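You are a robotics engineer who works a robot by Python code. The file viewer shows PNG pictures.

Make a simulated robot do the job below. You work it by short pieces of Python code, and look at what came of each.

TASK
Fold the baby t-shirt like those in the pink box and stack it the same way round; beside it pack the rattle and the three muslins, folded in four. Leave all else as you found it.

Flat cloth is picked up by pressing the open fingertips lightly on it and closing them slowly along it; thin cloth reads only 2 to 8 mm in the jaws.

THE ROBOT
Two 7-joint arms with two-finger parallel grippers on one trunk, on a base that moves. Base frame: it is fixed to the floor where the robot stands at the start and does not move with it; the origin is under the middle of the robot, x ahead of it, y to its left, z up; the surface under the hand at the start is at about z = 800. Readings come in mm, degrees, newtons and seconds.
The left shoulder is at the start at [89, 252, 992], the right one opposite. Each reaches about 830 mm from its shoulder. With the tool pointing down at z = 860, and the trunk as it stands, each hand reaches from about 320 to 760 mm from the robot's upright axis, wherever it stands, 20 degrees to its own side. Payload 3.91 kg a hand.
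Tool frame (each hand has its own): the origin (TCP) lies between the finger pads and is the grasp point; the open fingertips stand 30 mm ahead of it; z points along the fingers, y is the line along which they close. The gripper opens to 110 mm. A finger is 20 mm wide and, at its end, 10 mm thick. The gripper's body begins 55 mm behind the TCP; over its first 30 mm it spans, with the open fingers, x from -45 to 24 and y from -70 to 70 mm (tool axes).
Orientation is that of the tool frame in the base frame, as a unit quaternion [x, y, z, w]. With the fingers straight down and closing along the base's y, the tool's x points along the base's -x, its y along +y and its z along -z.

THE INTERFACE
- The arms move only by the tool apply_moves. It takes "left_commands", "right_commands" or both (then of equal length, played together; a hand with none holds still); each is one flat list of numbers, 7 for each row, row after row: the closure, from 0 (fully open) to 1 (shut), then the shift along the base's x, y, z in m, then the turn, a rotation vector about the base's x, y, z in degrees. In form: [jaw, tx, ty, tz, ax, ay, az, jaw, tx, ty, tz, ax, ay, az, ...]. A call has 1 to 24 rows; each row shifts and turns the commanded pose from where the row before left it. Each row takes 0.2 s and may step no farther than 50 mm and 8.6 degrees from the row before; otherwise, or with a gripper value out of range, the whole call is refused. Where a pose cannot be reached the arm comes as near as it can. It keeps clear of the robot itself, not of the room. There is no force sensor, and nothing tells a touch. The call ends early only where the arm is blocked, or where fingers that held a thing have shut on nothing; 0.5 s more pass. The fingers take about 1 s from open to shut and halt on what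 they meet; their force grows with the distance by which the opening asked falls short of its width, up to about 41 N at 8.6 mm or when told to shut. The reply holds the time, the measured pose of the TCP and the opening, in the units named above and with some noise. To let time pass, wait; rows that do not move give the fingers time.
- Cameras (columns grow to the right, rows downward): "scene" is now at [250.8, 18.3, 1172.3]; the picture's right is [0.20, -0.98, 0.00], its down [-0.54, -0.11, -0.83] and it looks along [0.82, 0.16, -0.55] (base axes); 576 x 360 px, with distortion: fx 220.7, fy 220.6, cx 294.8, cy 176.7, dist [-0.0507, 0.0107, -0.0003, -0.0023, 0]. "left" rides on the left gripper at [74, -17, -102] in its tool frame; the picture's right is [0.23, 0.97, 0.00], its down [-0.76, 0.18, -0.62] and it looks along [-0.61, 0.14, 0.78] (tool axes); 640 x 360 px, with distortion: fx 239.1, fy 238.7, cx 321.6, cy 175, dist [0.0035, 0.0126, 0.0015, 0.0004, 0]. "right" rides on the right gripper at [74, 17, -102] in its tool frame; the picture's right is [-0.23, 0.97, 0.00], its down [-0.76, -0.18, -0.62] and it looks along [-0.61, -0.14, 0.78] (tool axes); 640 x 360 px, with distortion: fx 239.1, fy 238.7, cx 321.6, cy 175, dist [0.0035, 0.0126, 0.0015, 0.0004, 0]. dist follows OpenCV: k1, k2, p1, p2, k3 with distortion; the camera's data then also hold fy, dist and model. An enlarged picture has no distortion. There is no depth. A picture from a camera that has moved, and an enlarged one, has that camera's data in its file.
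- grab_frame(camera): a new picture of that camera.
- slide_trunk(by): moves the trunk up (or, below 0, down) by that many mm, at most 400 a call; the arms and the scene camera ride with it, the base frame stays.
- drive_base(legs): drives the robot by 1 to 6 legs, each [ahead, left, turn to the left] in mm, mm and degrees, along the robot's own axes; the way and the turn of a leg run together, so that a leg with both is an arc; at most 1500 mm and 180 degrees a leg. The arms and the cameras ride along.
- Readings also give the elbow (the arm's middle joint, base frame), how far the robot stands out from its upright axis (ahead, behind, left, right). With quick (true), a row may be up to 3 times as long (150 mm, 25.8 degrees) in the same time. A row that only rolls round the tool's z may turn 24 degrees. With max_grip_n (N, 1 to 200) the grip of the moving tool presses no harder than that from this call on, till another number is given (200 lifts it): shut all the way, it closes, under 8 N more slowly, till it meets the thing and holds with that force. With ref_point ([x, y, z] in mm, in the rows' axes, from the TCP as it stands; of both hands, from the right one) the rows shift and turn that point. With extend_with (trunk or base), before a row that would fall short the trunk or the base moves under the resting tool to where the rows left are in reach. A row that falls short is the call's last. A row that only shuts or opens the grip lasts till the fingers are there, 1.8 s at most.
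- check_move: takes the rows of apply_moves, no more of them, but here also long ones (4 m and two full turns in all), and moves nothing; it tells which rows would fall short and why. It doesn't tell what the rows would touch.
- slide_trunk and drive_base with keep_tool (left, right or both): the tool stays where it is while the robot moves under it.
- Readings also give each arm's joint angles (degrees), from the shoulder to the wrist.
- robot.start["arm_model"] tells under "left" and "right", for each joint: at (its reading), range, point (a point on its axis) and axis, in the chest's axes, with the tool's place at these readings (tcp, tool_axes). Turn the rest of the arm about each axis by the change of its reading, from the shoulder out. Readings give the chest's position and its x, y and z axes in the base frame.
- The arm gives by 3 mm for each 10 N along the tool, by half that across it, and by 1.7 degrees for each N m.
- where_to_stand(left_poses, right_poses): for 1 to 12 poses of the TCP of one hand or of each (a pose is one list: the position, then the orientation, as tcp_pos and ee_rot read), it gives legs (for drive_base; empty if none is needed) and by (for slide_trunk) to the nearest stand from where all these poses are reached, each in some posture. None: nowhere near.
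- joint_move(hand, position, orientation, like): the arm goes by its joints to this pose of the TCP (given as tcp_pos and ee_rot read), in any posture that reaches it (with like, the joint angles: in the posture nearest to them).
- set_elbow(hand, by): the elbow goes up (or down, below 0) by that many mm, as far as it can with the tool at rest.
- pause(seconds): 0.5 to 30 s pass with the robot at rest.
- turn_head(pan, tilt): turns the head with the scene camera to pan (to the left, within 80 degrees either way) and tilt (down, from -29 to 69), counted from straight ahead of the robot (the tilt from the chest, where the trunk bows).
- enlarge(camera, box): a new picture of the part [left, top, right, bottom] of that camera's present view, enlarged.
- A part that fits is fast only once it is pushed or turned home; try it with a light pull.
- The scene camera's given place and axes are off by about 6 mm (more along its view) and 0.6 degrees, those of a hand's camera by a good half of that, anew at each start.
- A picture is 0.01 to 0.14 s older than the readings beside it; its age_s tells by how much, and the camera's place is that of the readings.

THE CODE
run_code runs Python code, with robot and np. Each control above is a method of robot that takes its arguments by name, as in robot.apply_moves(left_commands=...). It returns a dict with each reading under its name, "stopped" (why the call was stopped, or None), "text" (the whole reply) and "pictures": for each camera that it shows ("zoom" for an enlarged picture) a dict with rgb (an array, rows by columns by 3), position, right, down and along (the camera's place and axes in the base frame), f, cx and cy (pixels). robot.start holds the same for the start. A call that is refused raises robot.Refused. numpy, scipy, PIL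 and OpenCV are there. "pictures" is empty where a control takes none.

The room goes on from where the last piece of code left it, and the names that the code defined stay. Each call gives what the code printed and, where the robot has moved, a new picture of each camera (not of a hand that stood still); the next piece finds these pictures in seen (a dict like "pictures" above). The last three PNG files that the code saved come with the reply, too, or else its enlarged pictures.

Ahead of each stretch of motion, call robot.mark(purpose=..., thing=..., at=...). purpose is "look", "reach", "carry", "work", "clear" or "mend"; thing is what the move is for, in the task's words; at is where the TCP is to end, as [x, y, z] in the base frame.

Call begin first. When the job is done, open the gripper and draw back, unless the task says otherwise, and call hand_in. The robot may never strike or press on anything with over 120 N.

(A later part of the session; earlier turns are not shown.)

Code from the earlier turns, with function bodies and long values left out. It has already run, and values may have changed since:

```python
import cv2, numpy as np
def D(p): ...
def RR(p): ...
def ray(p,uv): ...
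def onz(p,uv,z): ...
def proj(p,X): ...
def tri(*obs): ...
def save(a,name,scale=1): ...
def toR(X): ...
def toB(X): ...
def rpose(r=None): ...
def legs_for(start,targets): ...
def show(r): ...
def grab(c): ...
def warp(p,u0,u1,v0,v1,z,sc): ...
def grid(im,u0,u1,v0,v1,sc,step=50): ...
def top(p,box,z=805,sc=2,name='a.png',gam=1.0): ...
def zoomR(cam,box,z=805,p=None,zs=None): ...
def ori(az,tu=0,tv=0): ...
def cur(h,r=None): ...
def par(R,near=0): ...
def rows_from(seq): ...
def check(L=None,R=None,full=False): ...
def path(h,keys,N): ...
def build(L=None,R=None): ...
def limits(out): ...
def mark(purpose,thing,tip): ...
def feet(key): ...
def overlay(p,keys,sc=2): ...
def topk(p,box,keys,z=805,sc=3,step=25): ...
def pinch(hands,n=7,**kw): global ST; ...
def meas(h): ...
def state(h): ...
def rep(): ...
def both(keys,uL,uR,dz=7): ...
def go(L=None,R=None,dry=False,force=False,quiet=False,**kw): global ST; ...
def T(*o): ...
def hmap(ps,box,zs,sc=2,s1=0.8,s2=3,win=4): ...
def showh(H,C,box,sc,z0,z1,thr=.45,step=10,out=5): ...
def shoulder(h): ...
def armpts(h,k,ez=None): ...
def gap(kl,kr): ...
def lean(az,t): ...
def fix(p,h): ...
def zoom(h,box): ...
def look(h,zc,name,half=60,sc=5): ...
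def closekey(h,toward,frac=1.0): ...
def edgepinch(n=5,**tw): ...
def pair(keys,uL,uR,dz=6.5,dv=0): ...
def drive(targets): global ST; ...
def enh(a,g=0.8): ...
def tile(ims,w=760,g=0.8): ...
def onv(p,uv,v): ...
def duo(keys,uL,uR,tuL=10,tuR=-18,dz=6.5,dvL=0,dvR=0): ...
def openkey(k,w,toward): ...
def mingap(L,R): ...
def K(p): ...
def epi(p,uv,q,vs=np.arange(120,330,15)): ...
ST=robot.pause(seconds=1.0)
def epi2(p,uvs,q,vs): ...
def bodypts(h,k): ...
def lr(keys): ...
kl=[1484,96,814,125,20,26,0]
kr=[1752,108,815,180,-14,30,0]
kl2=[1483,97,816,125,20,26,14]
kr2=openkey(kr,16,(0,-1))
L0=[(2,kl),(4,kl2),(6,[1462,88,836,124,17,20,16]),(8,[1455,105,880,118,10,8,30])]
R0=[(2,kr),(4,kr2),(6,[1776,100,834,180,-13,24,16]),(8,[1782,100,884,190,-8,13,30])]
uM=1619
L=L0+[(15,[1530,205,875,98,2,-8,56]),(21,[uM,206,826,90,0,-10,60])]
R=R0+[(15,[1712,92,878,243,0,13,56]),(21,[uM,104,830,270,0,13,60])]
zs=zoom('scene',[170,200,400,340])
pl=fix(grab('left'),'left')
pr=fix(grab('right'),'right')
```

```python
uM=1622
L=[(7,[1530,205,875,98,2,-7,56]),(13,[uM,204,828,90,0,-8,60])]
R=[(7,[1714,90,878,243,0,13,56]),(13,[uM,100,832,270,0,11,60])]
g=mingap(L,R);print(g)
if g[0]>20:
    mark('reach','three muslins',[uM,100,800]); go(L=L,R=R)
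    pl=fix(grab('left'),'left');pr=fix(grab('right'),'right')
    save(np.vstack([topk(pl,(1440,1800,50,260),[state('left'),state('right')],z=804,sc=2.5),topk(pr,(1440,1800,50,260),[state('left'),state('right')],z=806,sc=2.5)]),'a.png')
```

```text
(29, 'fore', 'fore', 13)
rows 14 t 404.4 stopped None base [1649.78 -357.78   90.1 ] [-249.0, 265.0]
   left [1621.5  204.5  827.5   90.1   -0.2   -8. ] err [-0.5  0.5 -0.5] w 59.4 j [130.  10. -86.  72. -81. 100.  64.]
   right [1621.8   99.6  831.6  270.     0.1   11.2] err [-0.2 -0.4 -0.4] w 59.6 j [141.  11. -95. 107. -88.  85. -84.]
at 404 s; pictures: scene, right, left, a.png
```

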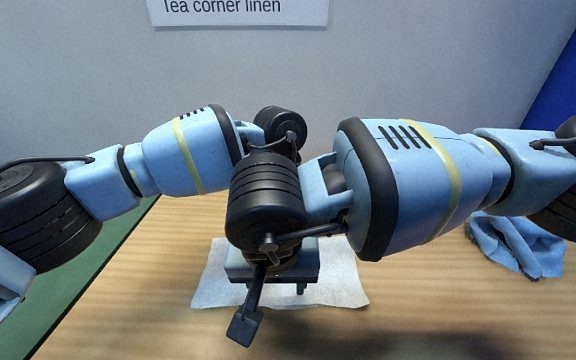

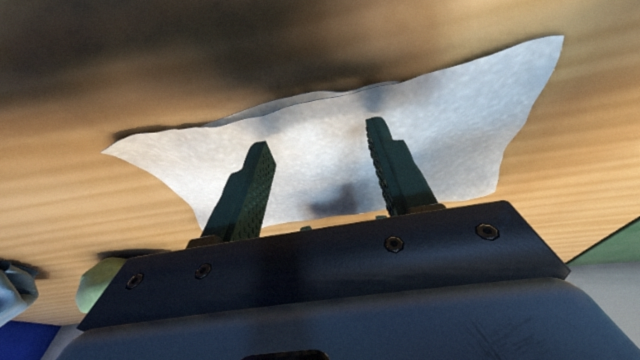

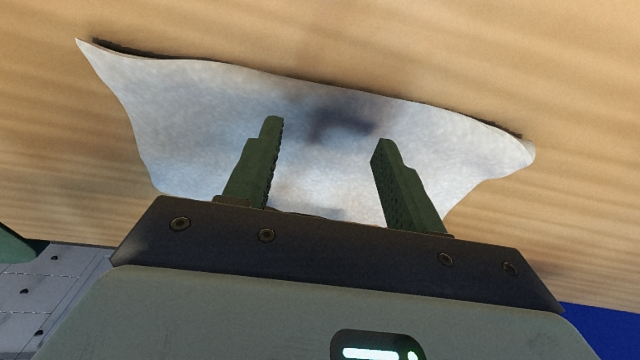

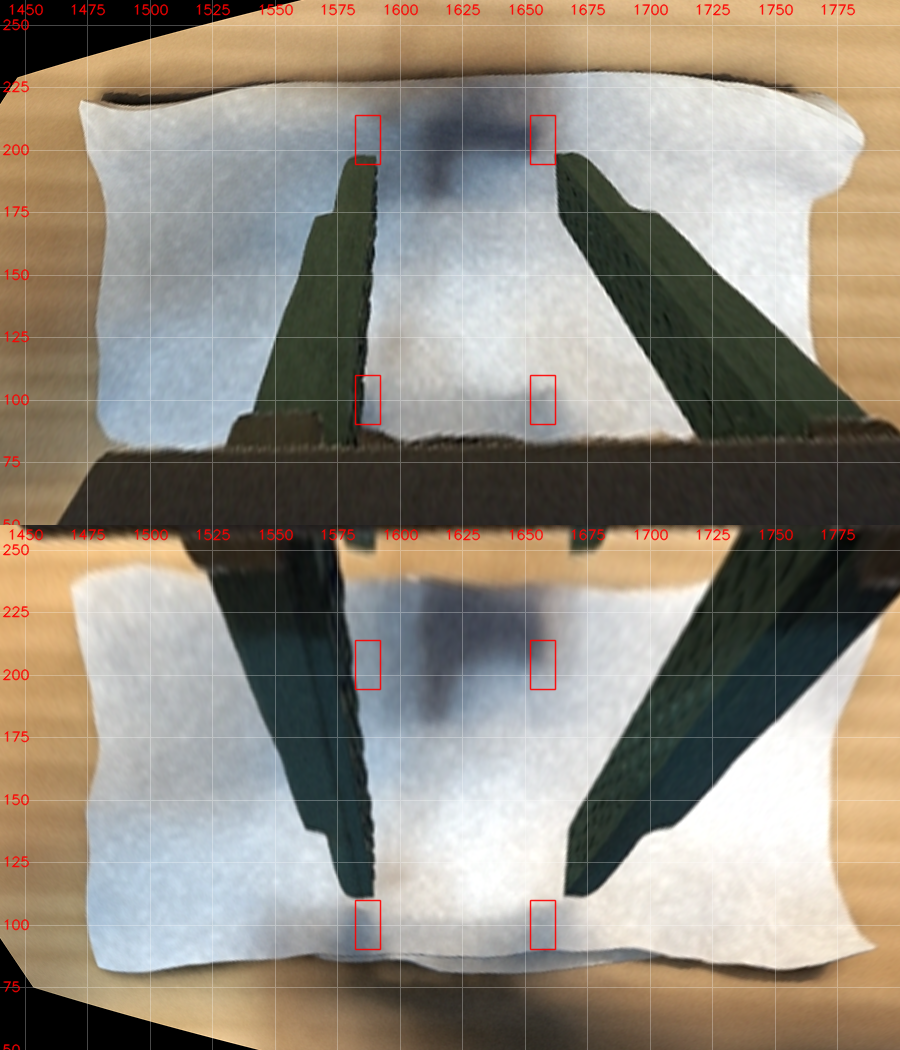

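```python
kl=[1622,208,796,90,0,-8,60];kr=[1624,106,801,270,0,11,60]
print(gap(kl,kr))
go(L=[(3,[1622,208,807,90,0,-8,60]),(5,kl)],R=[(3,[1624,106,812,270,0,11,60]),(5,kr)])
```

```text
(28, 'fore', 'fore')
rows 5 t 405.6 stopped None base [1649.88 -357.76   90.1 ] [-249.0, 265.0]
   left [1621.9  208.2  800.2   90.1    0.1   -7.7] err [-0.1  0.2  4.2] w 59.2 j [127.  10. -87.  72. -83.  97.  62.]
   right [1624.   105.4  806.1  269.9   -0.    11.3] err [ 0.  -0.6  5.1] w 59.6 j [138.  11. -97. 107. -91.  83. -84.]
at 406 s; pictures: scene, right, left
```

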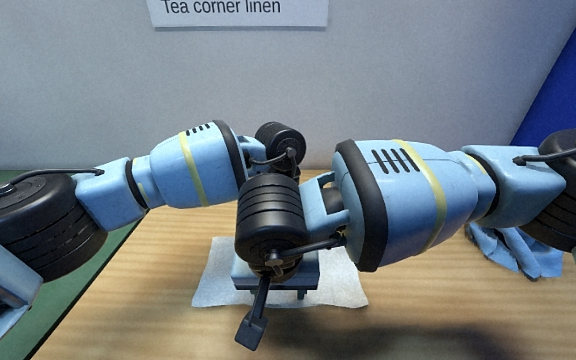

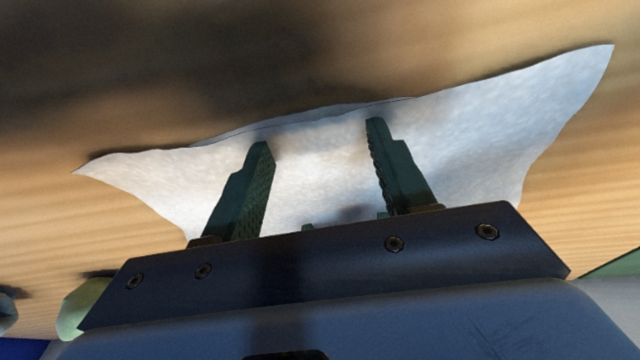

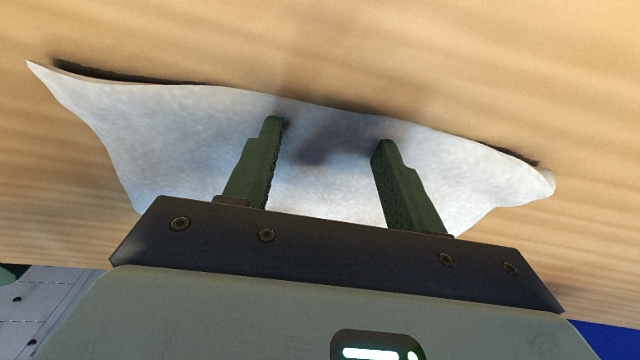

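```python
mark('work','three muslins',kr)
kl[2]=794.5;kr[2]=800
go(L=[(1,kl),(6,kl[:6]+[34])],R=[(1,kr),(6,kr[:6]+[34])])
zl=zoom('left',[200,50,460,200]); zr=zoom('right',[190,50,450,200])
save(np.vstack([enh(zl['rgb']),enh(zr['rgb'])]),'a.png')
```

```text
rows 6 t 407.3 stopped None base [1649.78 -357.78   90.1 ] [-249.0, 265.0]
   left [1622.   207.9  800.2   90.1    0.1   -8. ] err [-0.  -0.1  5.7] w 33.9 j [127.  10. -87.  71. -83.  97.  62.]
   right [1623.5  104.7  805.9  269.8   -0.1   11.4] err [-0.5 -1.3  5.9] w 33.7 j [138.  11. -97. 107. -91.  83. -83.]
at 407 s; pictures: scene, right, left, a.png
```

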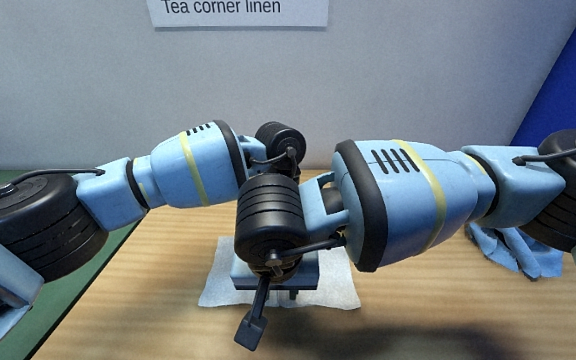

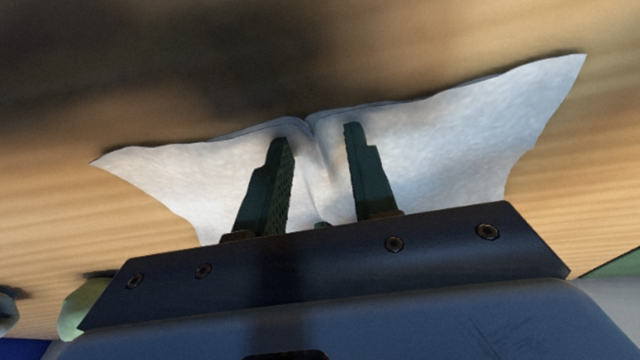

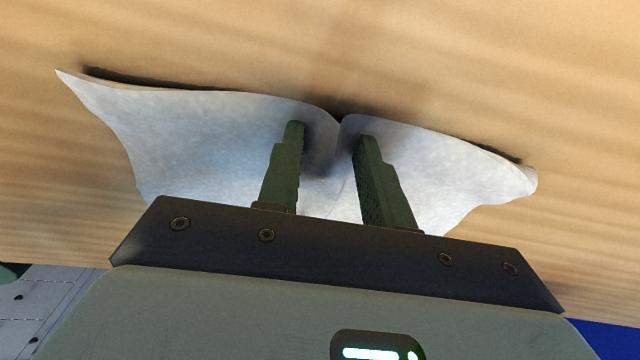

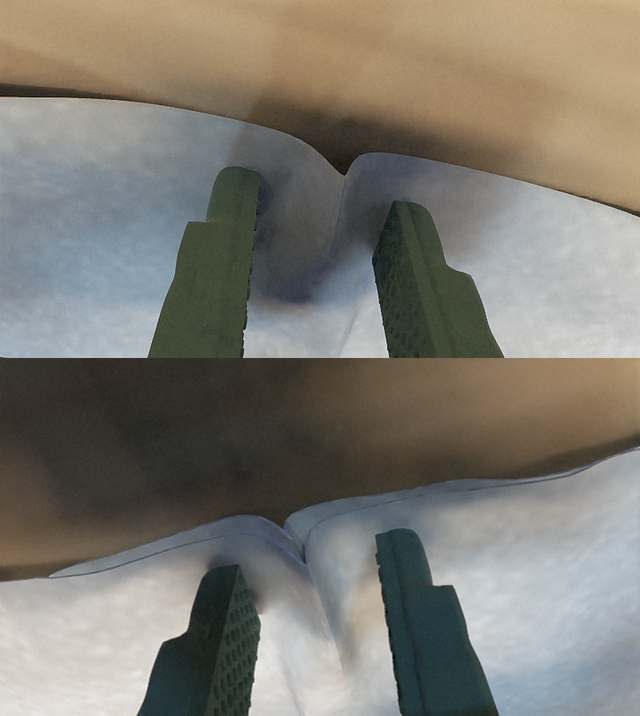

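```python
kl2=[1622,208,797.5,90,0,-8,0];kr2=[1624,106,803,270,0,11,0]
go(L=[(4,kl[:6]+[10]),(6,kl2),(8,kl2)],R=[(4,kr[:6]+[10]),(6,kr2),(8,kr2)])
def nf(keys,vN,vF,dz=5,tF=-8,tN=11):
    "keys: n,u,z,tu,w"
    return dict(L=[(n,[u-1,vF,z,90,tu,tF,w]) for n,u,z,tu,w in keys],R=[(n,[u+1,vN,z+dz,270,tu,tN,w]) for n,u,z,tu,w in keys])
lay=[(5,715,945,4,0),(8,695,915,8,0),(13,635,865,18,0),(18,585,814,28,0)]
for ub,vb in ((560,-500),(590,-500),(620,-500),(590,-470),(620,-470)):
    du,dv=1650-ub,-358-vb
    KK=nf([(n,u+du,z,tu,w) for n,u,z,tu,w in lay],-67+dv,35+dv)
    c=robot.check_move(left_commands=rows_from([state('left')]+[np.array(k,float) for n,k in KK['L']]).ravel().tolist(),right_commands=rows_from([state('right')]+[np.array(k,float) for n,k in KK['R']]).ravel().tolist())
    print(ub,vb,[gap(a[1],b[1])[0] for a,b in zip(KK['L'],KK['R'])],c['text'][:150])
```

```text
rows 8 t 410.0 stopped None base [1649.78 -357.78   90.1 ] [-249.0, 265.0]
   left [1623.   207.3  800.3   90.     0.1   -8.1] err [ 1.  -0.7  2.8] w 3.7 j [127.  10. -87.  71. -83.  97.  62.]
   right [1624.3  105.3  806.2  270.2   -0.2   11.2] err [ 0.3 -0.7  3.2] w 4.6 j [138.  11. -97. 107. -91.  83. -84.]
560 -500 [10, 29, 35, 33] left hand would fall short: row 1, 2 (row 1: the arm would meet the robot's body; short by 79.0 mm and 2.0 degrees; another posture of the arm reaches
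590 -500 [24, 32, 35, 31] left hand would fall short: row 1 (row 1: the arm would meet the robot's body; short by 45.0 mm and 1.0 degrees; another posture of the arm reaches th
620 -500 [29, 33, 33, 28] left hand would fall short: row 1 (row 1: the arm would meet the robot's body; short by 8.0 mm and 0.0 degrees; another posture of the arm reaches the
590 -470 [37, 36, 35, 33] left hand would fall short: row 1 (row 1: the arm would meet the robot's body; short by 26.0 mm and 0.0 degrees; another posture of the arm reaches th
620 -470 [37, 36, 35, 33] every row is in reach
at 410 s; pictures: scene, right, left
```

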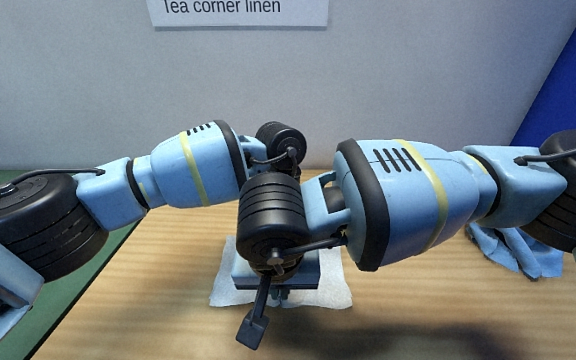

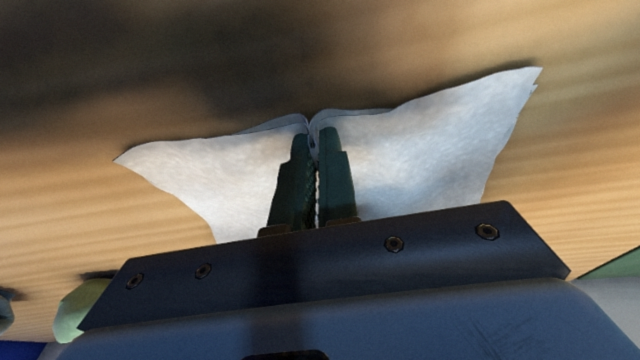

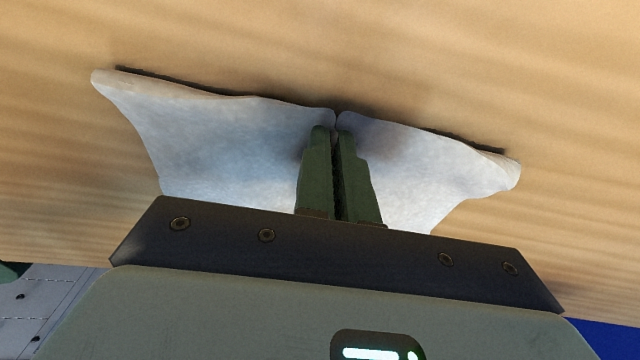

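```python
for ub,vb in ((650,-510),(665,-510),(650,-495)):
    du,dv=1650-ub,-358-vb
    KK=nf([(n,u+du,z,tu,w) for n,u,z,tu,w in [(1,690,1020,0,0)]+lay],-67+dv,35+dv)
    c=robot.check_move(left_commands=rows_from([state('left')]+[np.array(k,float) for n,k in KK['L']]).ravel().tolist(),right_commands=rows_from([state('right')]+[np.array(k,float) for n,k in KK['R']]).ravel().tolist())
    print(ub,vb,[gap(a[1],b[1])[0] for a,b in zip(KK['L'],KK['R'])],c['text'][:150])
L=[(5,[1622,208,850,90,0,-8,0]),(11,[1622,204,950,90,0,-8,0]),(15,[1632,190,1015,90,0,-7,0])]
R=[(5,[1624,105,855,270,0,11,0]),(11,[1624,100,955,270,0,11,0]),(15,[1634,86,1020,270,0,12,0])]
g=mingap(L,R);print(g)
if g[0]>18:
    mark('work','three muslins',[1634,86,1020]); go(L=L,R=R)
    zs=zoom('scene',[180,130,400,320]); save(enh(zs['rgb']),'a.png')
```

```text
650 -510 [5, 27, 31, 29, 20] right hand would fall short: row 5 (row 5: the arm would meet the robot's body; short by 24.0 mm and 3.0 degrees; the last pose is in reach with the t
665 -510 [9, 28, 31, 27, 17] right hand would fall short: row 5 (row 5: the arm would meet the robot's body; short by 36.0 mm and 5.0 degrees; the last pose is in reach with the t
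650 -495 [16, 33, 35, 33, 24] right hand would fall short: row 5 (row 5: the arm would meet the robot's body; short by 25.0 mm and 3.0 degrees; the last pose is in reach with the t
(16, 'fore', 'body', 15)
at 410 s; pictures: scene
```

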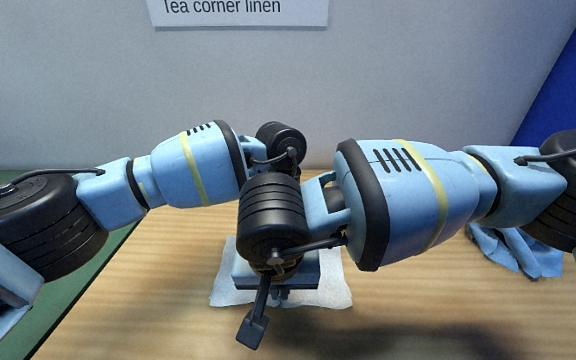

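```python
def chk(KK):
    c=robot.check_move(left_commands=rows_from([state('left')]+[np.array(k,float) for n,k in KK['L']]).ravel().tolist(),right_commands=rows_from([state('right')]+[np.array(k,float) for n,k in KK['R']]).ravel().tolist())
    return [gap(a[1],b[1])[0] for a,b in zip(KK['L'],KK['R'])],c['text'][:150]
lay=[(5,715,945,14,0),(8,695,915,16,0),(13,635,865,22,0),(18,585,814,28,0)]
for ub,vb in ((590,-510),(605,-510),(605,-495),(615,-495)):
    du,dv=1650-ub,-358-vb
    print(ub,vb,chk(nf([(n,u+du,z,tu,w) for n,u,z,tu,w in [(1,650,1015,10,0)]+lay],-67+dv,35+dv,tF=-6,tN=13)))
for u_,vn,tl,tr,tf,tn in ((1634,86,0,0,-7,12),(1634,86,8,-8,-7,12),(1634,80,8,0,-6,14),(1660,75,10,4,-6,14),(1610,80,5,-5,-6,13)):
    print(u_,vn,tl,tr,chk(dict(L=[(1,[u_-2,vn+104,1012,90,tl,tf,0])],R=[(1,[u_,vn,1017,270,tr,tn,0])])))
```

```text
590 -510 ([24, 29, 32, 33, 30], 'every row is in reach')
605 -510 ([25, 30, 33, 32, 29], 'every row is in reach')
605 -495 ([31, 35, 35, 34, 32], 'every row is in reach')
615 -495 ([31, 35, 35, 34, 31], 'every row is in reach')
1634 86 0 0 ([17], 'every row is in reach')
1634 86 8 -8 ([39], 'every row is in reach')
1634 80 8 0 ([38], 'every row is in reach')
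1660 75 10 4 ([42], 'every row is in reach')
1610 80 5 -5 ([34], 'every row is in reach')
at 410 s; pictures: scene
```

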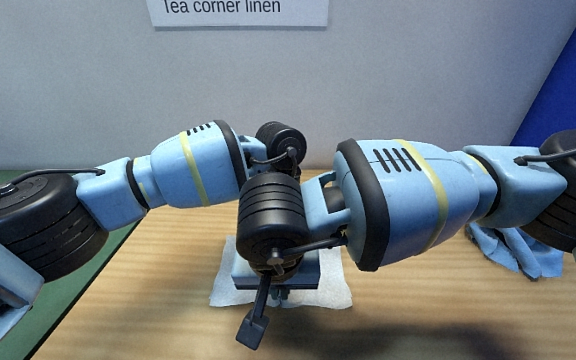

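```python
L=[(5,[1622,208,850,90,1,-8,0]),(11,[1630,200,950,90,5,-7,0]),(15,[1658,179,1015,90,10,-6,0])]
R=[(5,[1624,105,855,270,0,11,0]),(11,[1632,96,955,270,1,13,0]),(15,[1660,75,1020,270,4,13,0])]
g=mingap(L,R);print(g)
if g[0]>18:
    mark('work','three muslins',[1660,75,1020]); go(L=L,R=R)
    zs=zoom('scene',[180,130,420,330]); save(enh(zs['rgb']),'a.png')
```

```text
(28, 'fore', 'fore', 0)
rows 15 t 413.5 stopped None base [1649.88 -357.76   90.1 ] [-249.0, 265.0]
   left [1657.4  178.8 1014.9   90.2   10.1   -6.2] err [-0.6 -0.2 -0.1] w 2.6 j [146.   7. -78.  65. -66. 105.  66.]
   right [1660.8   73.9 1019.8  270.     4.    13. ] err [ 0.8 -1.1 -0.2] w 2.6 j [158.  14. -81. 101. -69. 103. -90.]
at 414 s; pictures: scene, right, left, a.png
```

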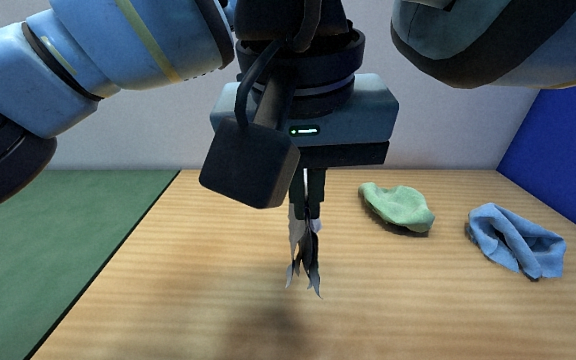

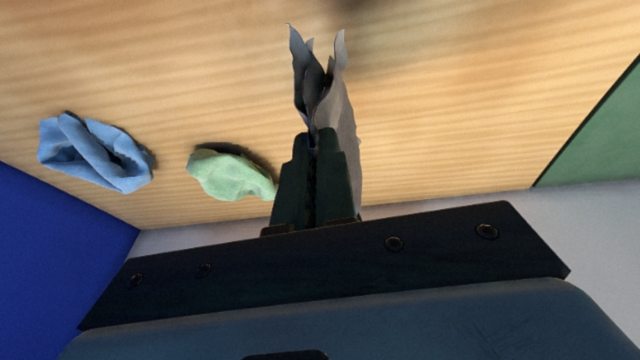

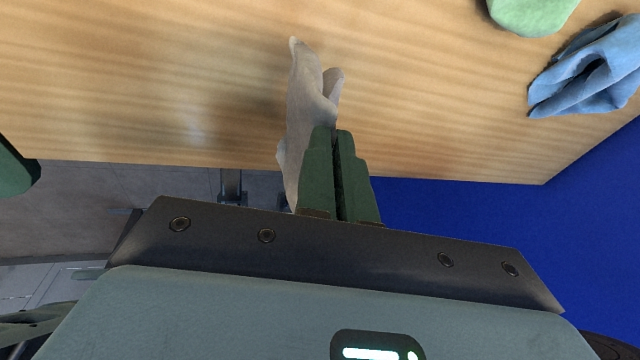

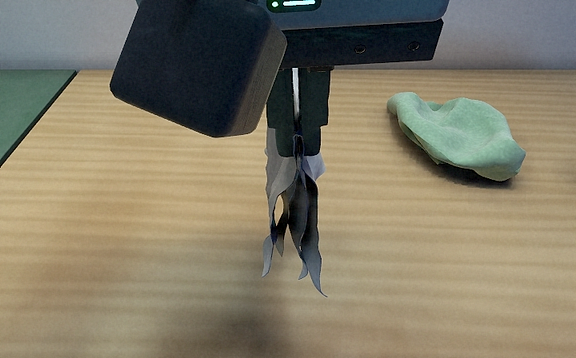

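```python
pr=fix(seen['right'],'right')
for a_,b_ in (((327,297),(289,23)),((262,277),(344,29)),((300,279),(314,38))):
    print(T((zs,a_,1),(pr,b_,1)))
print(legs_for(rpose(),[(1560,-490,90),(605,-500,90)]), ST['stands out'])
```

```text
(array([1679.82,   42.46,  908.39]), array([0.5, 0.5]))
(array([1635.44,   56.63,  908.97]), array([1.3, 1.3]))
(array([1663.35,   62.17,  897.4 ]), array([1.3, 1.3]))
[[-132.2, 90.0, -0.1], [-10.0, 955.0, 0.0]] [650.0, 320.0, 340.0, 360.0]
at 414 s; pictures: none, as the robot has not moved
```

```python
mark('carry','three muslins',[615,-67,1020])
CM0={h:state(h).copy() for h in ('left','right')}; b0=np.array(rpose())
drive([(1560,-490,90),(605,-500,90)])
pl=fix(grab('left'),'left');pr=fix(grab('right'),'right'); ps=grab('scene')
save(np.vstack([top(ps,(430,1000,-170,140),z=858,sc=1.6,name=None),top(pr,(430,1000,-170,140),z=862,sc=1.6,name=None),top(pl,(430,1000,-170,140),z=856,sc=1.6,name=None)]),'a.png')
```

```text
t 424.4 stopped None base [ 602.89 -492.21   89.7 ] [-249.0, 265.0]
   left [ 622.6   41.5 1014.7   89.7    9.9   -6. ] err [0. 0. 0.] w 2.6 j [147.   7. -78.  65. -67. 105.  66.]
   right [ 624.6  -63.6 1019.4  269.7    4.    12.9] err [0. 0. 0.] w 2.6 j [158.  14. -81. 101. -69. 103. -90.]
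at 426 s; pictures: scene, right, left, a.png
```

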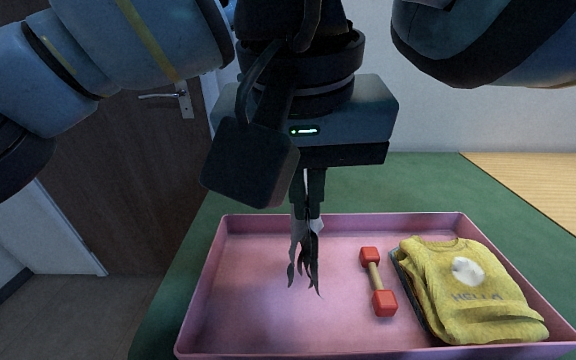

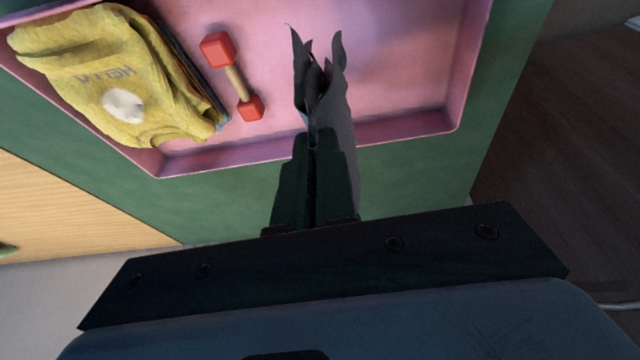

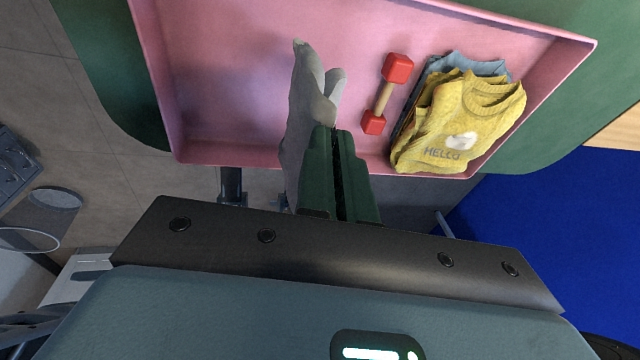

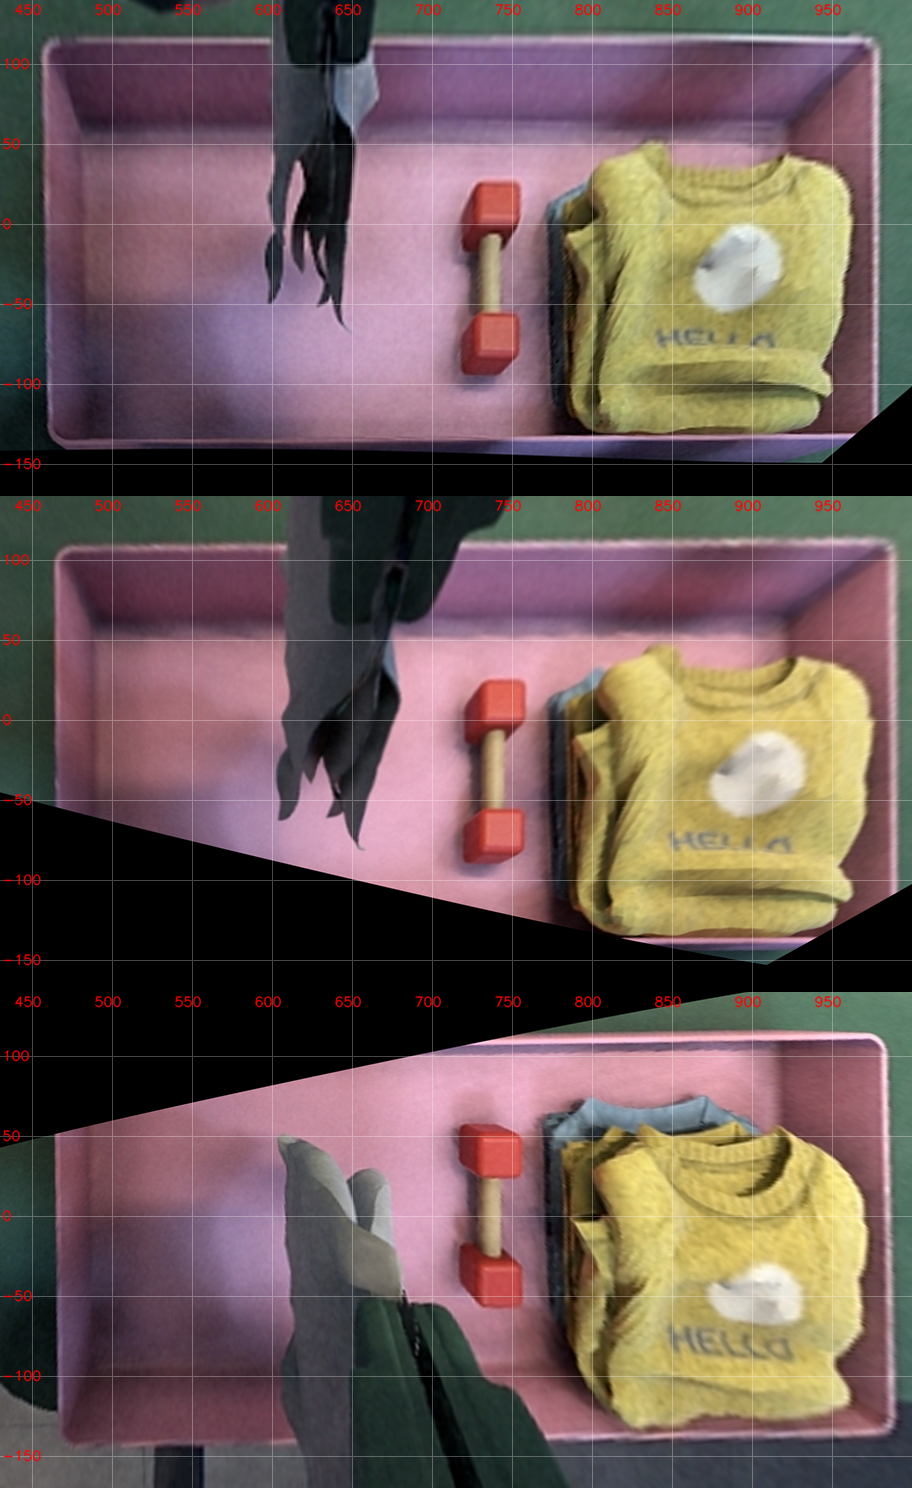

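```python
lay=[(5,692,975,12,0),(8,703,932,14,0),(11,680,905,17,0),(15,630,862,22,0),(19,578,814,26,0)]
KK=nf(lay,-66,38,tF=-6,tN=12)
print(mingap(KK['L'],KK['R']))
for h,k in (('left',KK['L'][-1][1]),('right',KK['R'][-1][1])):
    P=bodypts(h,k); print(h,np.round(P[np.argsort(P[:,2])[:4]]).tolist())
go(**KK,dry=True)
```

```text
(30, 'fore', 'fore', 19)
left [[477.0, 69.0, 857.0], [476.0, 0.0, 864.0], [464.0, 72.0, 884.0], [463.0, 3.0, 891.0]]
right [[480.0, -103.0, 858.0], [477.0, -36.0, 872.0], [467.0, -109.0, 885.0], [496.0, -186.0, 887.0]]
NOT MOVED 19 {'left': (22.2, 1.3), 'right': (22.1, 1.9)} every row is in reach
at 426 s; pictures: scene
```

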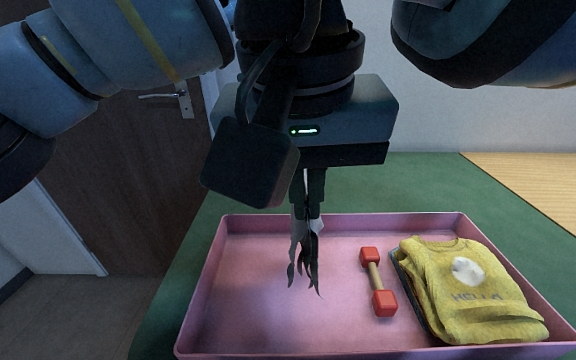

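```python
lay[-1]=(19,581,814,26,0)
KK=nf(lay,-66,38,tF=-6,tN=12)
mark('carry','three muslins',KK['R'][-1][1]); go(**KK)
zs=zoom('scene',[200,200,420,350]); save(enh(zs['rgb']),'a.png')
```

```text
rows 19 t 429.9 stopped None base [ 602.8  -492.22   89.7 ] [-249.0, 265.0]
   left [579.5  37.5 815.8  89.8  26.1  -5.8] err [-0.5 -0.5  1.8] w 2.6 j [122.  29. -80.  94. -77.  77.  64.]
   right [581.  -66.  821.1 270.1  26.   12.2] err [-1.  -0.   2.1] w 2.6 j [ 147.   -8. -104.   95.  -79.  100.  -82.]
at 430 s; pictures: scene, right, left, a.png
```

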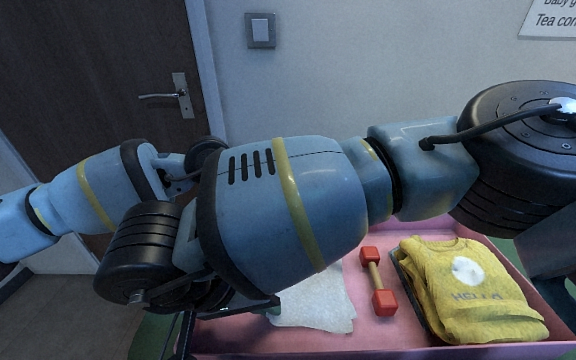

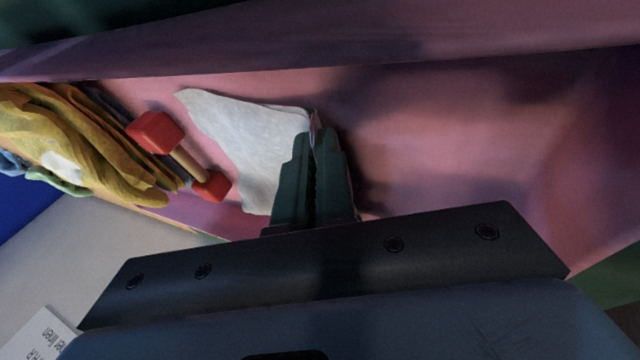

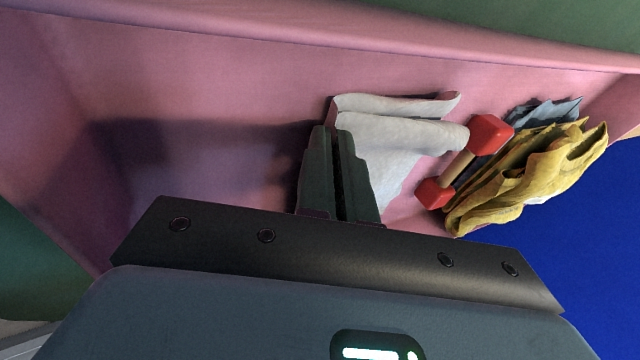

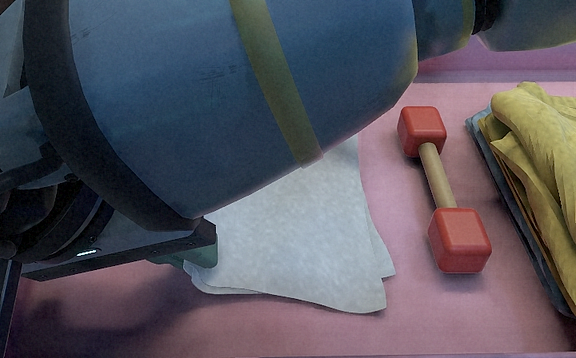

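```python
rel=[(3,587,820,26,20),(6,566,850,26,24),(9,545,890,22,24),(14,590,985,10,30)]
KK=nf(rel,-66,38,tF=-6,tN=12)
for n,k in KK['L']:
    P=bodypts('left',k); print(np.round(P[np.argsort(P[:,2])[:1]]).tolist())
mark('clear','three muslins',KK['R'][-1][1]); go(**KK)
zs=zoom('scene',[200,200,420,350]); save(enh(zs['rgb']),'a.png')
pl=fix(grab('left'),'left');pr=fix(grab('right'),'right')
save(np.hstack([top(zs,(500,780,-140,110),z=812,sc=1.6,name=None),top(pr,(500,780,-140,110),z=816,sc=1.6,name=None),top(pl,(500,780,-140,110),z=812,sc=1.6,name=None)]),'b.png')
```

```text
[[486.0, 69.0, 863.0]]
[[465.0, 69.0, 893.0]]
[[448.0, 69.0, 940.0]]
[[506.0, 70.0, 1054.0]]
NOT MOVED 14 {'left': (26.8, 2.9), 'right': (26.8, 2.9)} right hand would fall short: row 8 (row 8: the arm would meet the robot's body; short by 15.0 mm and 1.0 degrees; another posture of the arm reaches the last pose; with extend_with the robot looks for a place from which the rows are in reach)
Traceback (most recent call last):
  File "code167", line 5, in <module>
    mark('clear','three muslins',KK['R'][-1][1]); go(**KK)
                                                  ~~^^^^^^
  File "code26", line 15, in go
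    if not dry: raise RuntimeError('path refused by my check')
                ^^^^^^^^^^^^^^^^^^^^^^^^^^^^^^^^^^^^^^^^^^^^^^
RuntimeError: path refused by my check
at 430 s; pictures: scene
```

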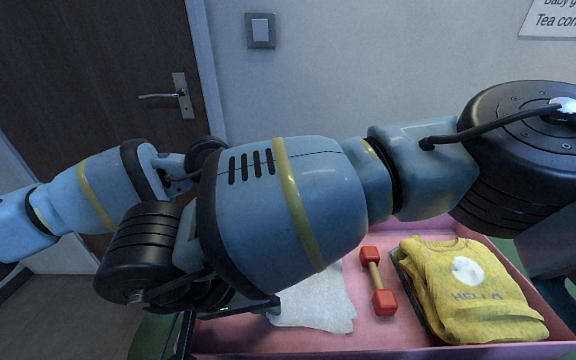

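```python
rel=[(3,587,820,26,20),(6,566,850,22,24),(9,553,888,13,24)]
KK=nf(rel,-66,38,tF=-6,tN=12)
L=KK['L']+[(13,[500,30,950,78,12,-3,30]),(19,[420,0,985,45,15,0,40])]
R=KK['R']+[(13,[640,-70,960,262,-2,10,30]),(19,[770,-30,990,225,-12,3,40])]
g=mingap(L,R);print(g)
if g[0]>18:
    mark('clear','three muslins',R[-1][1]); go(L=L,R=R)
    zs=zoom('scene',[200,200,420,350]); save(enh(zs['rgb']),'a.png')
    pl=fix(grab('left'),'left');pr=fix(grab('right'),'right')
    save(np.hstack([top(zs,(500,780,-140,110),z=812,sc=1.6,name=None),top(pr,(500,780,-140,110),z=816,sc=1.6,name=None),top(pl,(500,780,-140,110),z=812,sc=1.6,name=None)]),'b.png')
```

```text
(25, 'fore', 'fore', 8)
rows 19 t 434.4 stopped None base [ 602.78 -492.13   89.7 ] [-249.0, 265.0]
   left [419.5   0.  984.8  44.9  15.1  -0. ] err [-0.5  0.  -0.2] w 40.7 j [137.  45. -68. 101. -68. 104.  19.]
   right [769.1 -30.3 990.5 225.  -12.    3.1] err [-0.9 -0.3  0.5] w 40.7 j [152.  45. -84. 108. -63.  94. -67.]
at 434 s; pictures: scene, right, left, a.png, b.png
```

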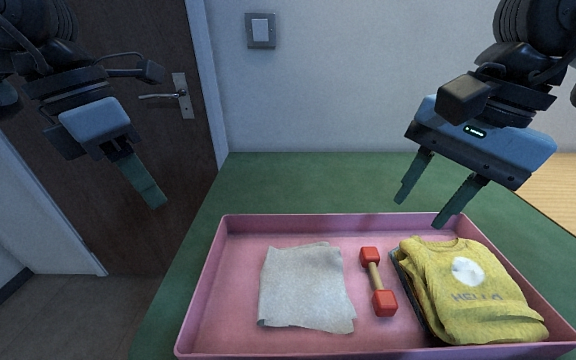

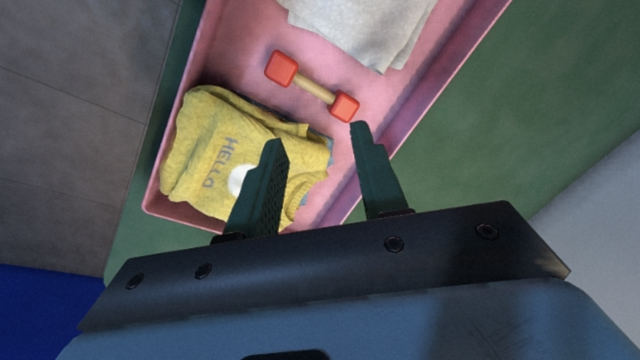

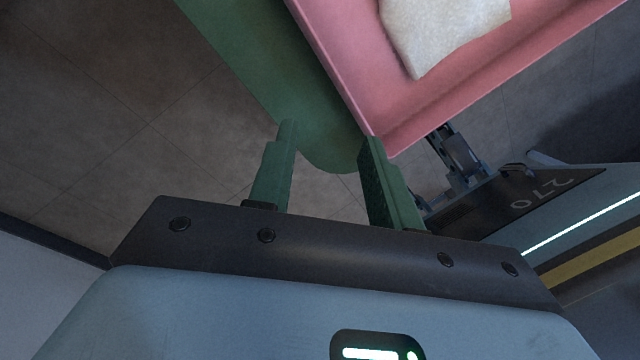

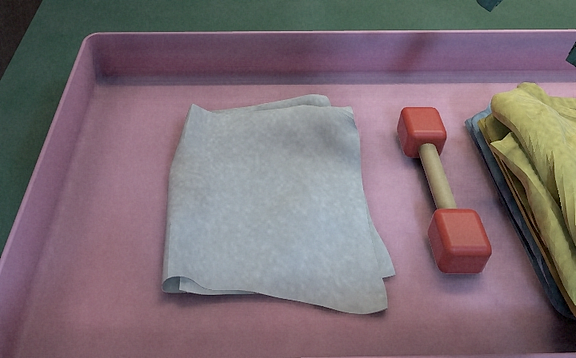

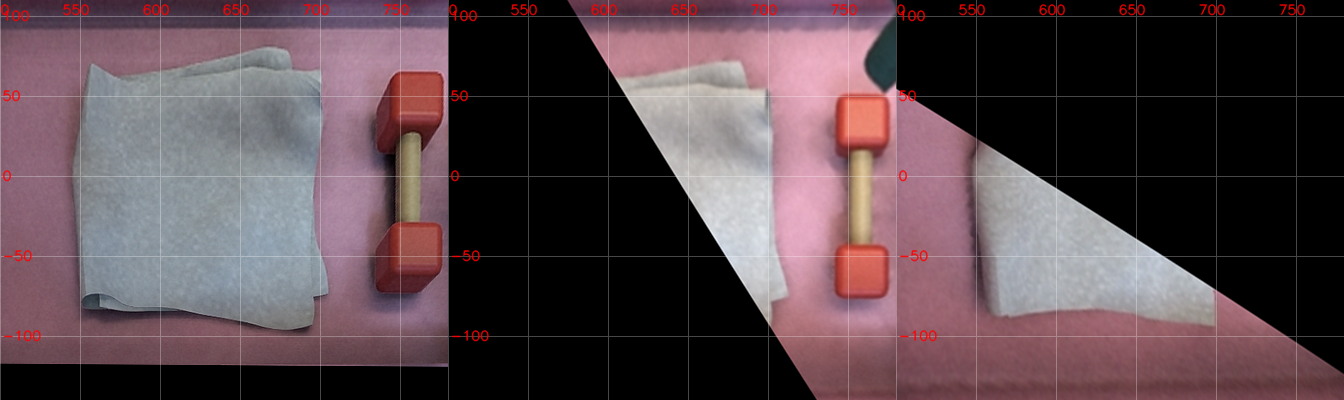

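```python
mark('reach','three muslins',[1815,105,990])
drive([(1480,-490,90),(1650,-358,90)])
zs=zoom('scene',[440,185,576,295]); save(enh(zs['rgb']),'a.png')
zg=zoom('scene',[345,168,450,245]); save(enh(zg['rgb']),'b.png')
save(top(grab('scene'),(1750,2300,50,480),z=803,sc=1.6,name=None),'c.png')
```

```text
t 444.1 stopped None base [1641.51 -360.82   90.  ] [-250.0, 265.0]
   left [1450.6  131.3  985.4   45.1   15.1   -0. ] err [0. 0. 0.] w 40.7 j [137.  45. -68. 101. -68. 104.  19.]
   right [1800.5  103.   990.6  225.3  -12.1    3.1] err [0. 0. 0.] w 40.7 j [152.  45. -84. 108. -63.  94. -67.]
at 444 s; pictures: scene, right, left, a.png, b.png, c.png
```

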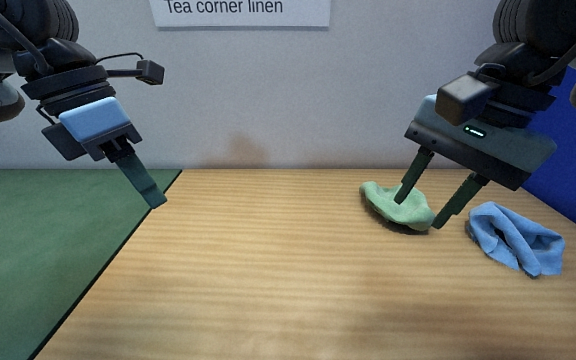

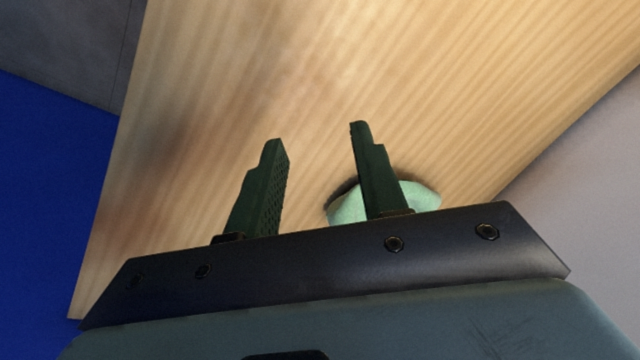

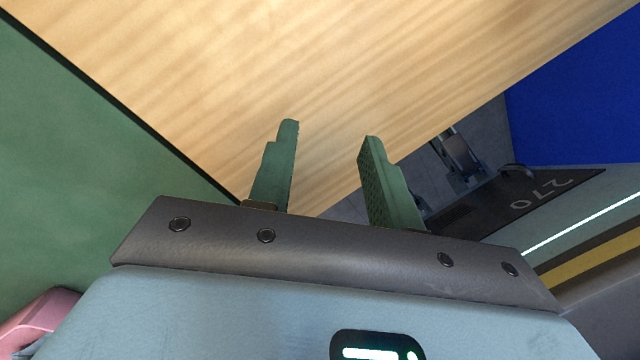

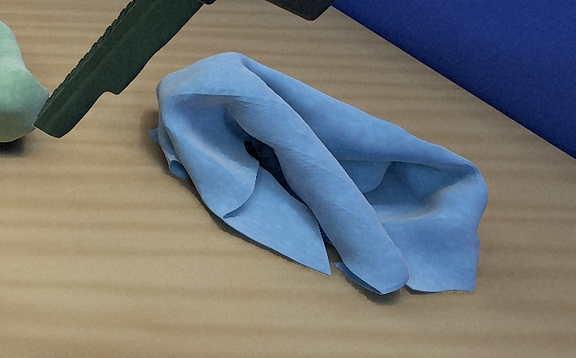

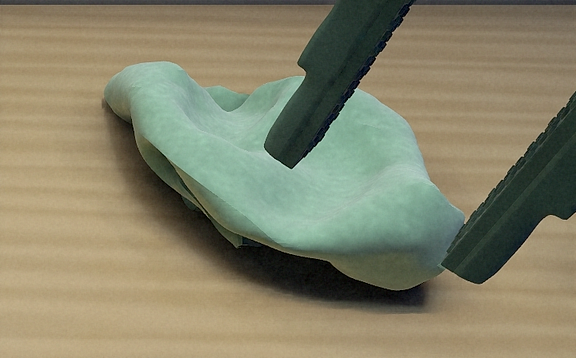

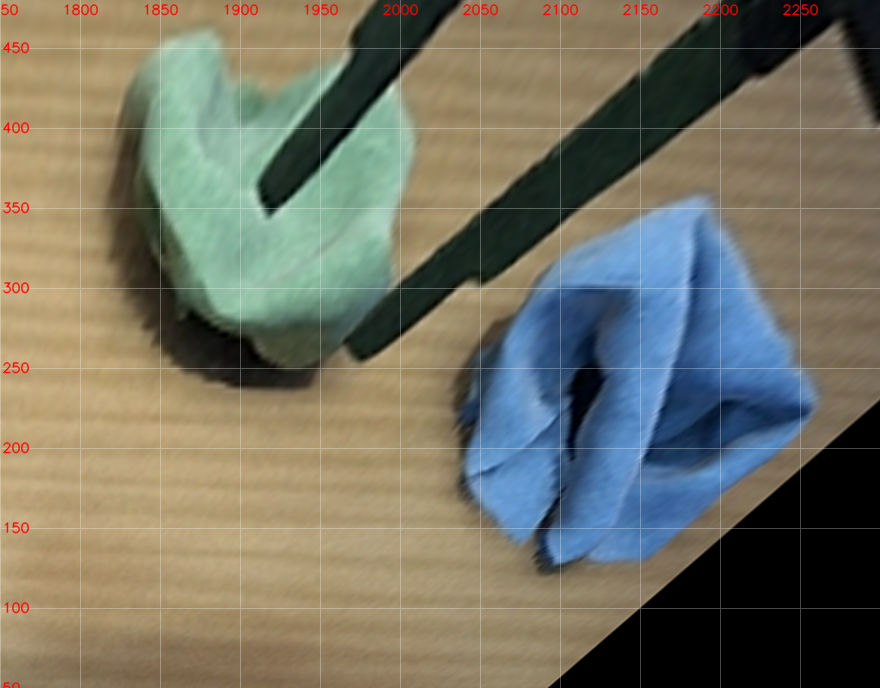

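```python
R=[(6,[1960,125,960,205,-6,0,38]),(12,[2073,152,868,188,0,0,38])]
mark('reach','three muslins',[2073,160,803]); go(R=R)
zr=zoom('right',[170,0,520,210]); 
save(zr['rgb'],'a.png'); save(topk(zr,(1990,2150,100,260),[state('right')],z=804,sc=4),'b.png')
```

```text
rows 12 t 447.0 stopped None base [1641.94 -360.43   90.  ] [-250.0, 265.0]
   left [1451.7  132.1  984.9   45.2   15.    -0.1] err [0. 0. 0.] w 40.7 j [137.  45. -68. 101. -68. 104.  19.]
   right [2074.1  153.1  867.8  188.    -0.2    0.1] err [ 1.1  1.1 -0.2] w 37.6 j [143.  68. -95.  96. -83. 100. -70.]
at 447 s; pictures: scene, right, a.png, b.png
```

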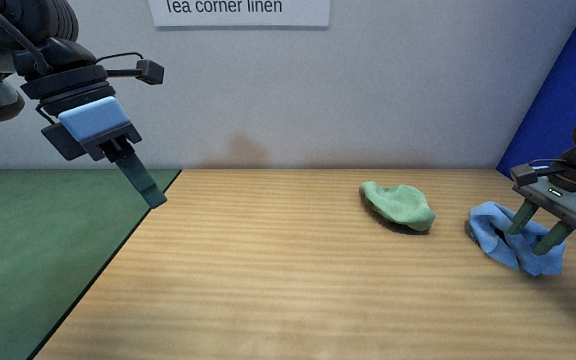

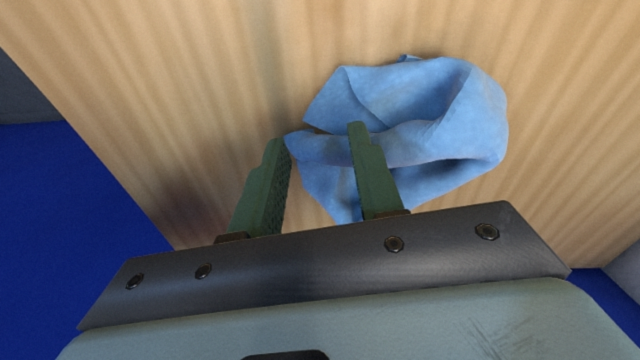

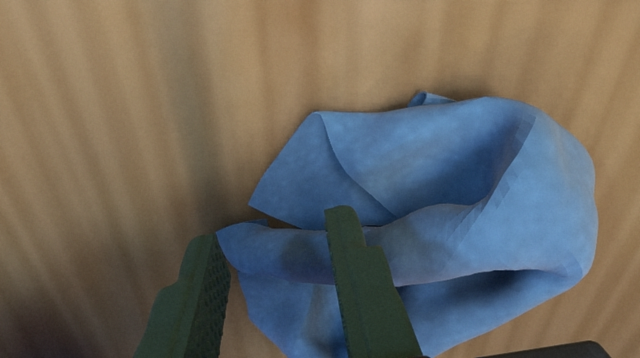

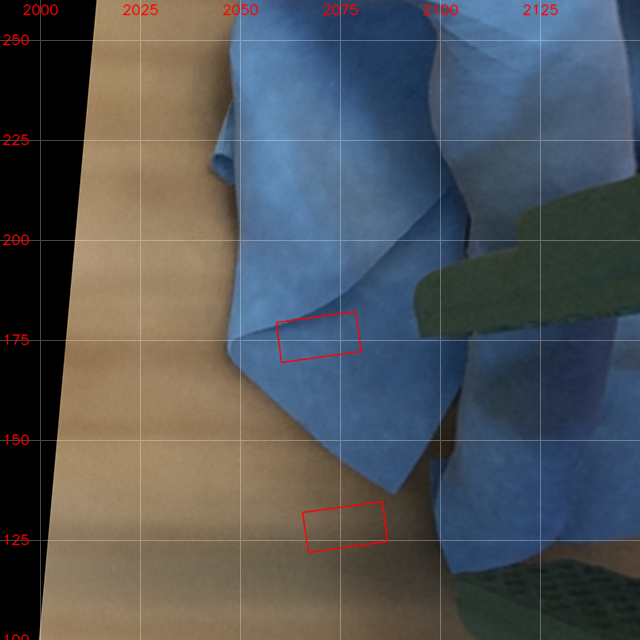

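```python
b=np.array([np.cos(np.radians(100)),np.sin(np.radians(100))]); c=np.array([2088.5,137])+b*25
kr=[c[0]-1,c[1]-1,800,190,0,0,34]
go(R=[(4,[kr[0],kr[1],815,190,0,0,34]),(6,kr)])
zr=look('right',803,'a.png')
```

```text
rows 6 t 448.6 stopped None base [1641.96 -360.52   90.  ] [-250.0, 265.0]
   left [1451.4  131.7  985.    45.1   15.1   -0. ] err [0. 0. 0.] w 40.7 j [137.  45. -68. 101. -68. 104.  19.]
   right [2084.4  162.   804.7  189.7    0.     0.6] err [1.3 1.4 4.7] w 34.8 j [137.  69. -99.  96. -86.  91. -74.]
at 449 s; pictures: scene, right, a.png
```

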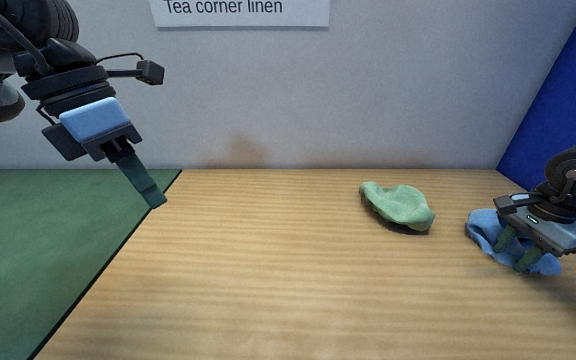

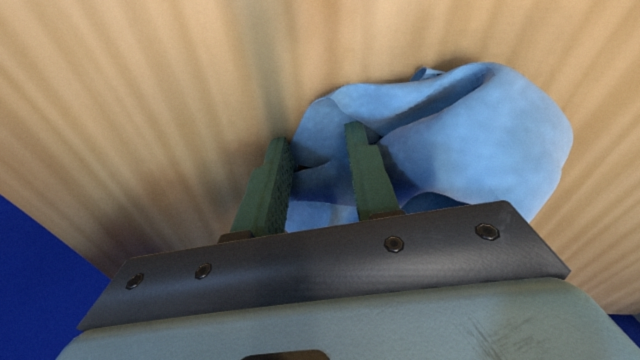

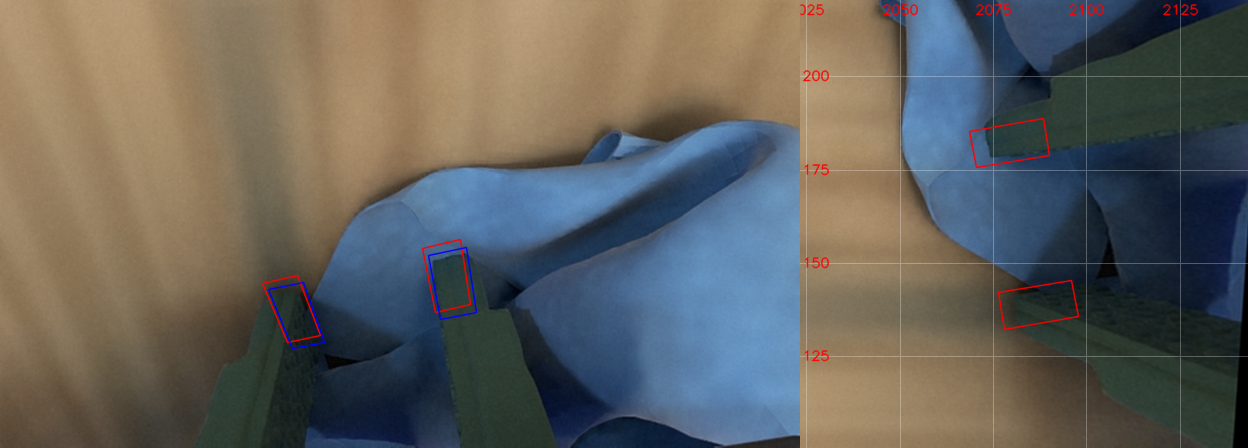

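```python
tip=np.array([2087.,137]); 
def kk(o,w,z): 
    c=tip+b*(o+w/2); return [c[0]-1,c[1]-1,z,190,0,0,w]
mark('mend','three muslins',kk(7,33,800))
go(R=[(2,kk(8,34,820)),(4,kk(6,20,820)),(6,kk(6,20,806.5)),(8,kk(7,32,806)),(10,kk(7,32,799.5))])
zr=look('right',803,'a.png')
```

```text
rows 10 t 450.9 stopped None base [1641.96 -360.52   90.  ] [-250.0, 265.0]
   left [1451.5  131.3  985.1   45.1   15.1   -0. ] err [0. 0. 0.] w 40.7 j [137.  45. -68. 101. -68. 104.  19.]
   right [2083.   159.8  804.6  190.     0.1    0.5] err [1.  1.2 5.1] w 31.9 j [136.  70. -98.  97. -86.  91. -73.]
at 451 s; pictures: scene, a.png
```

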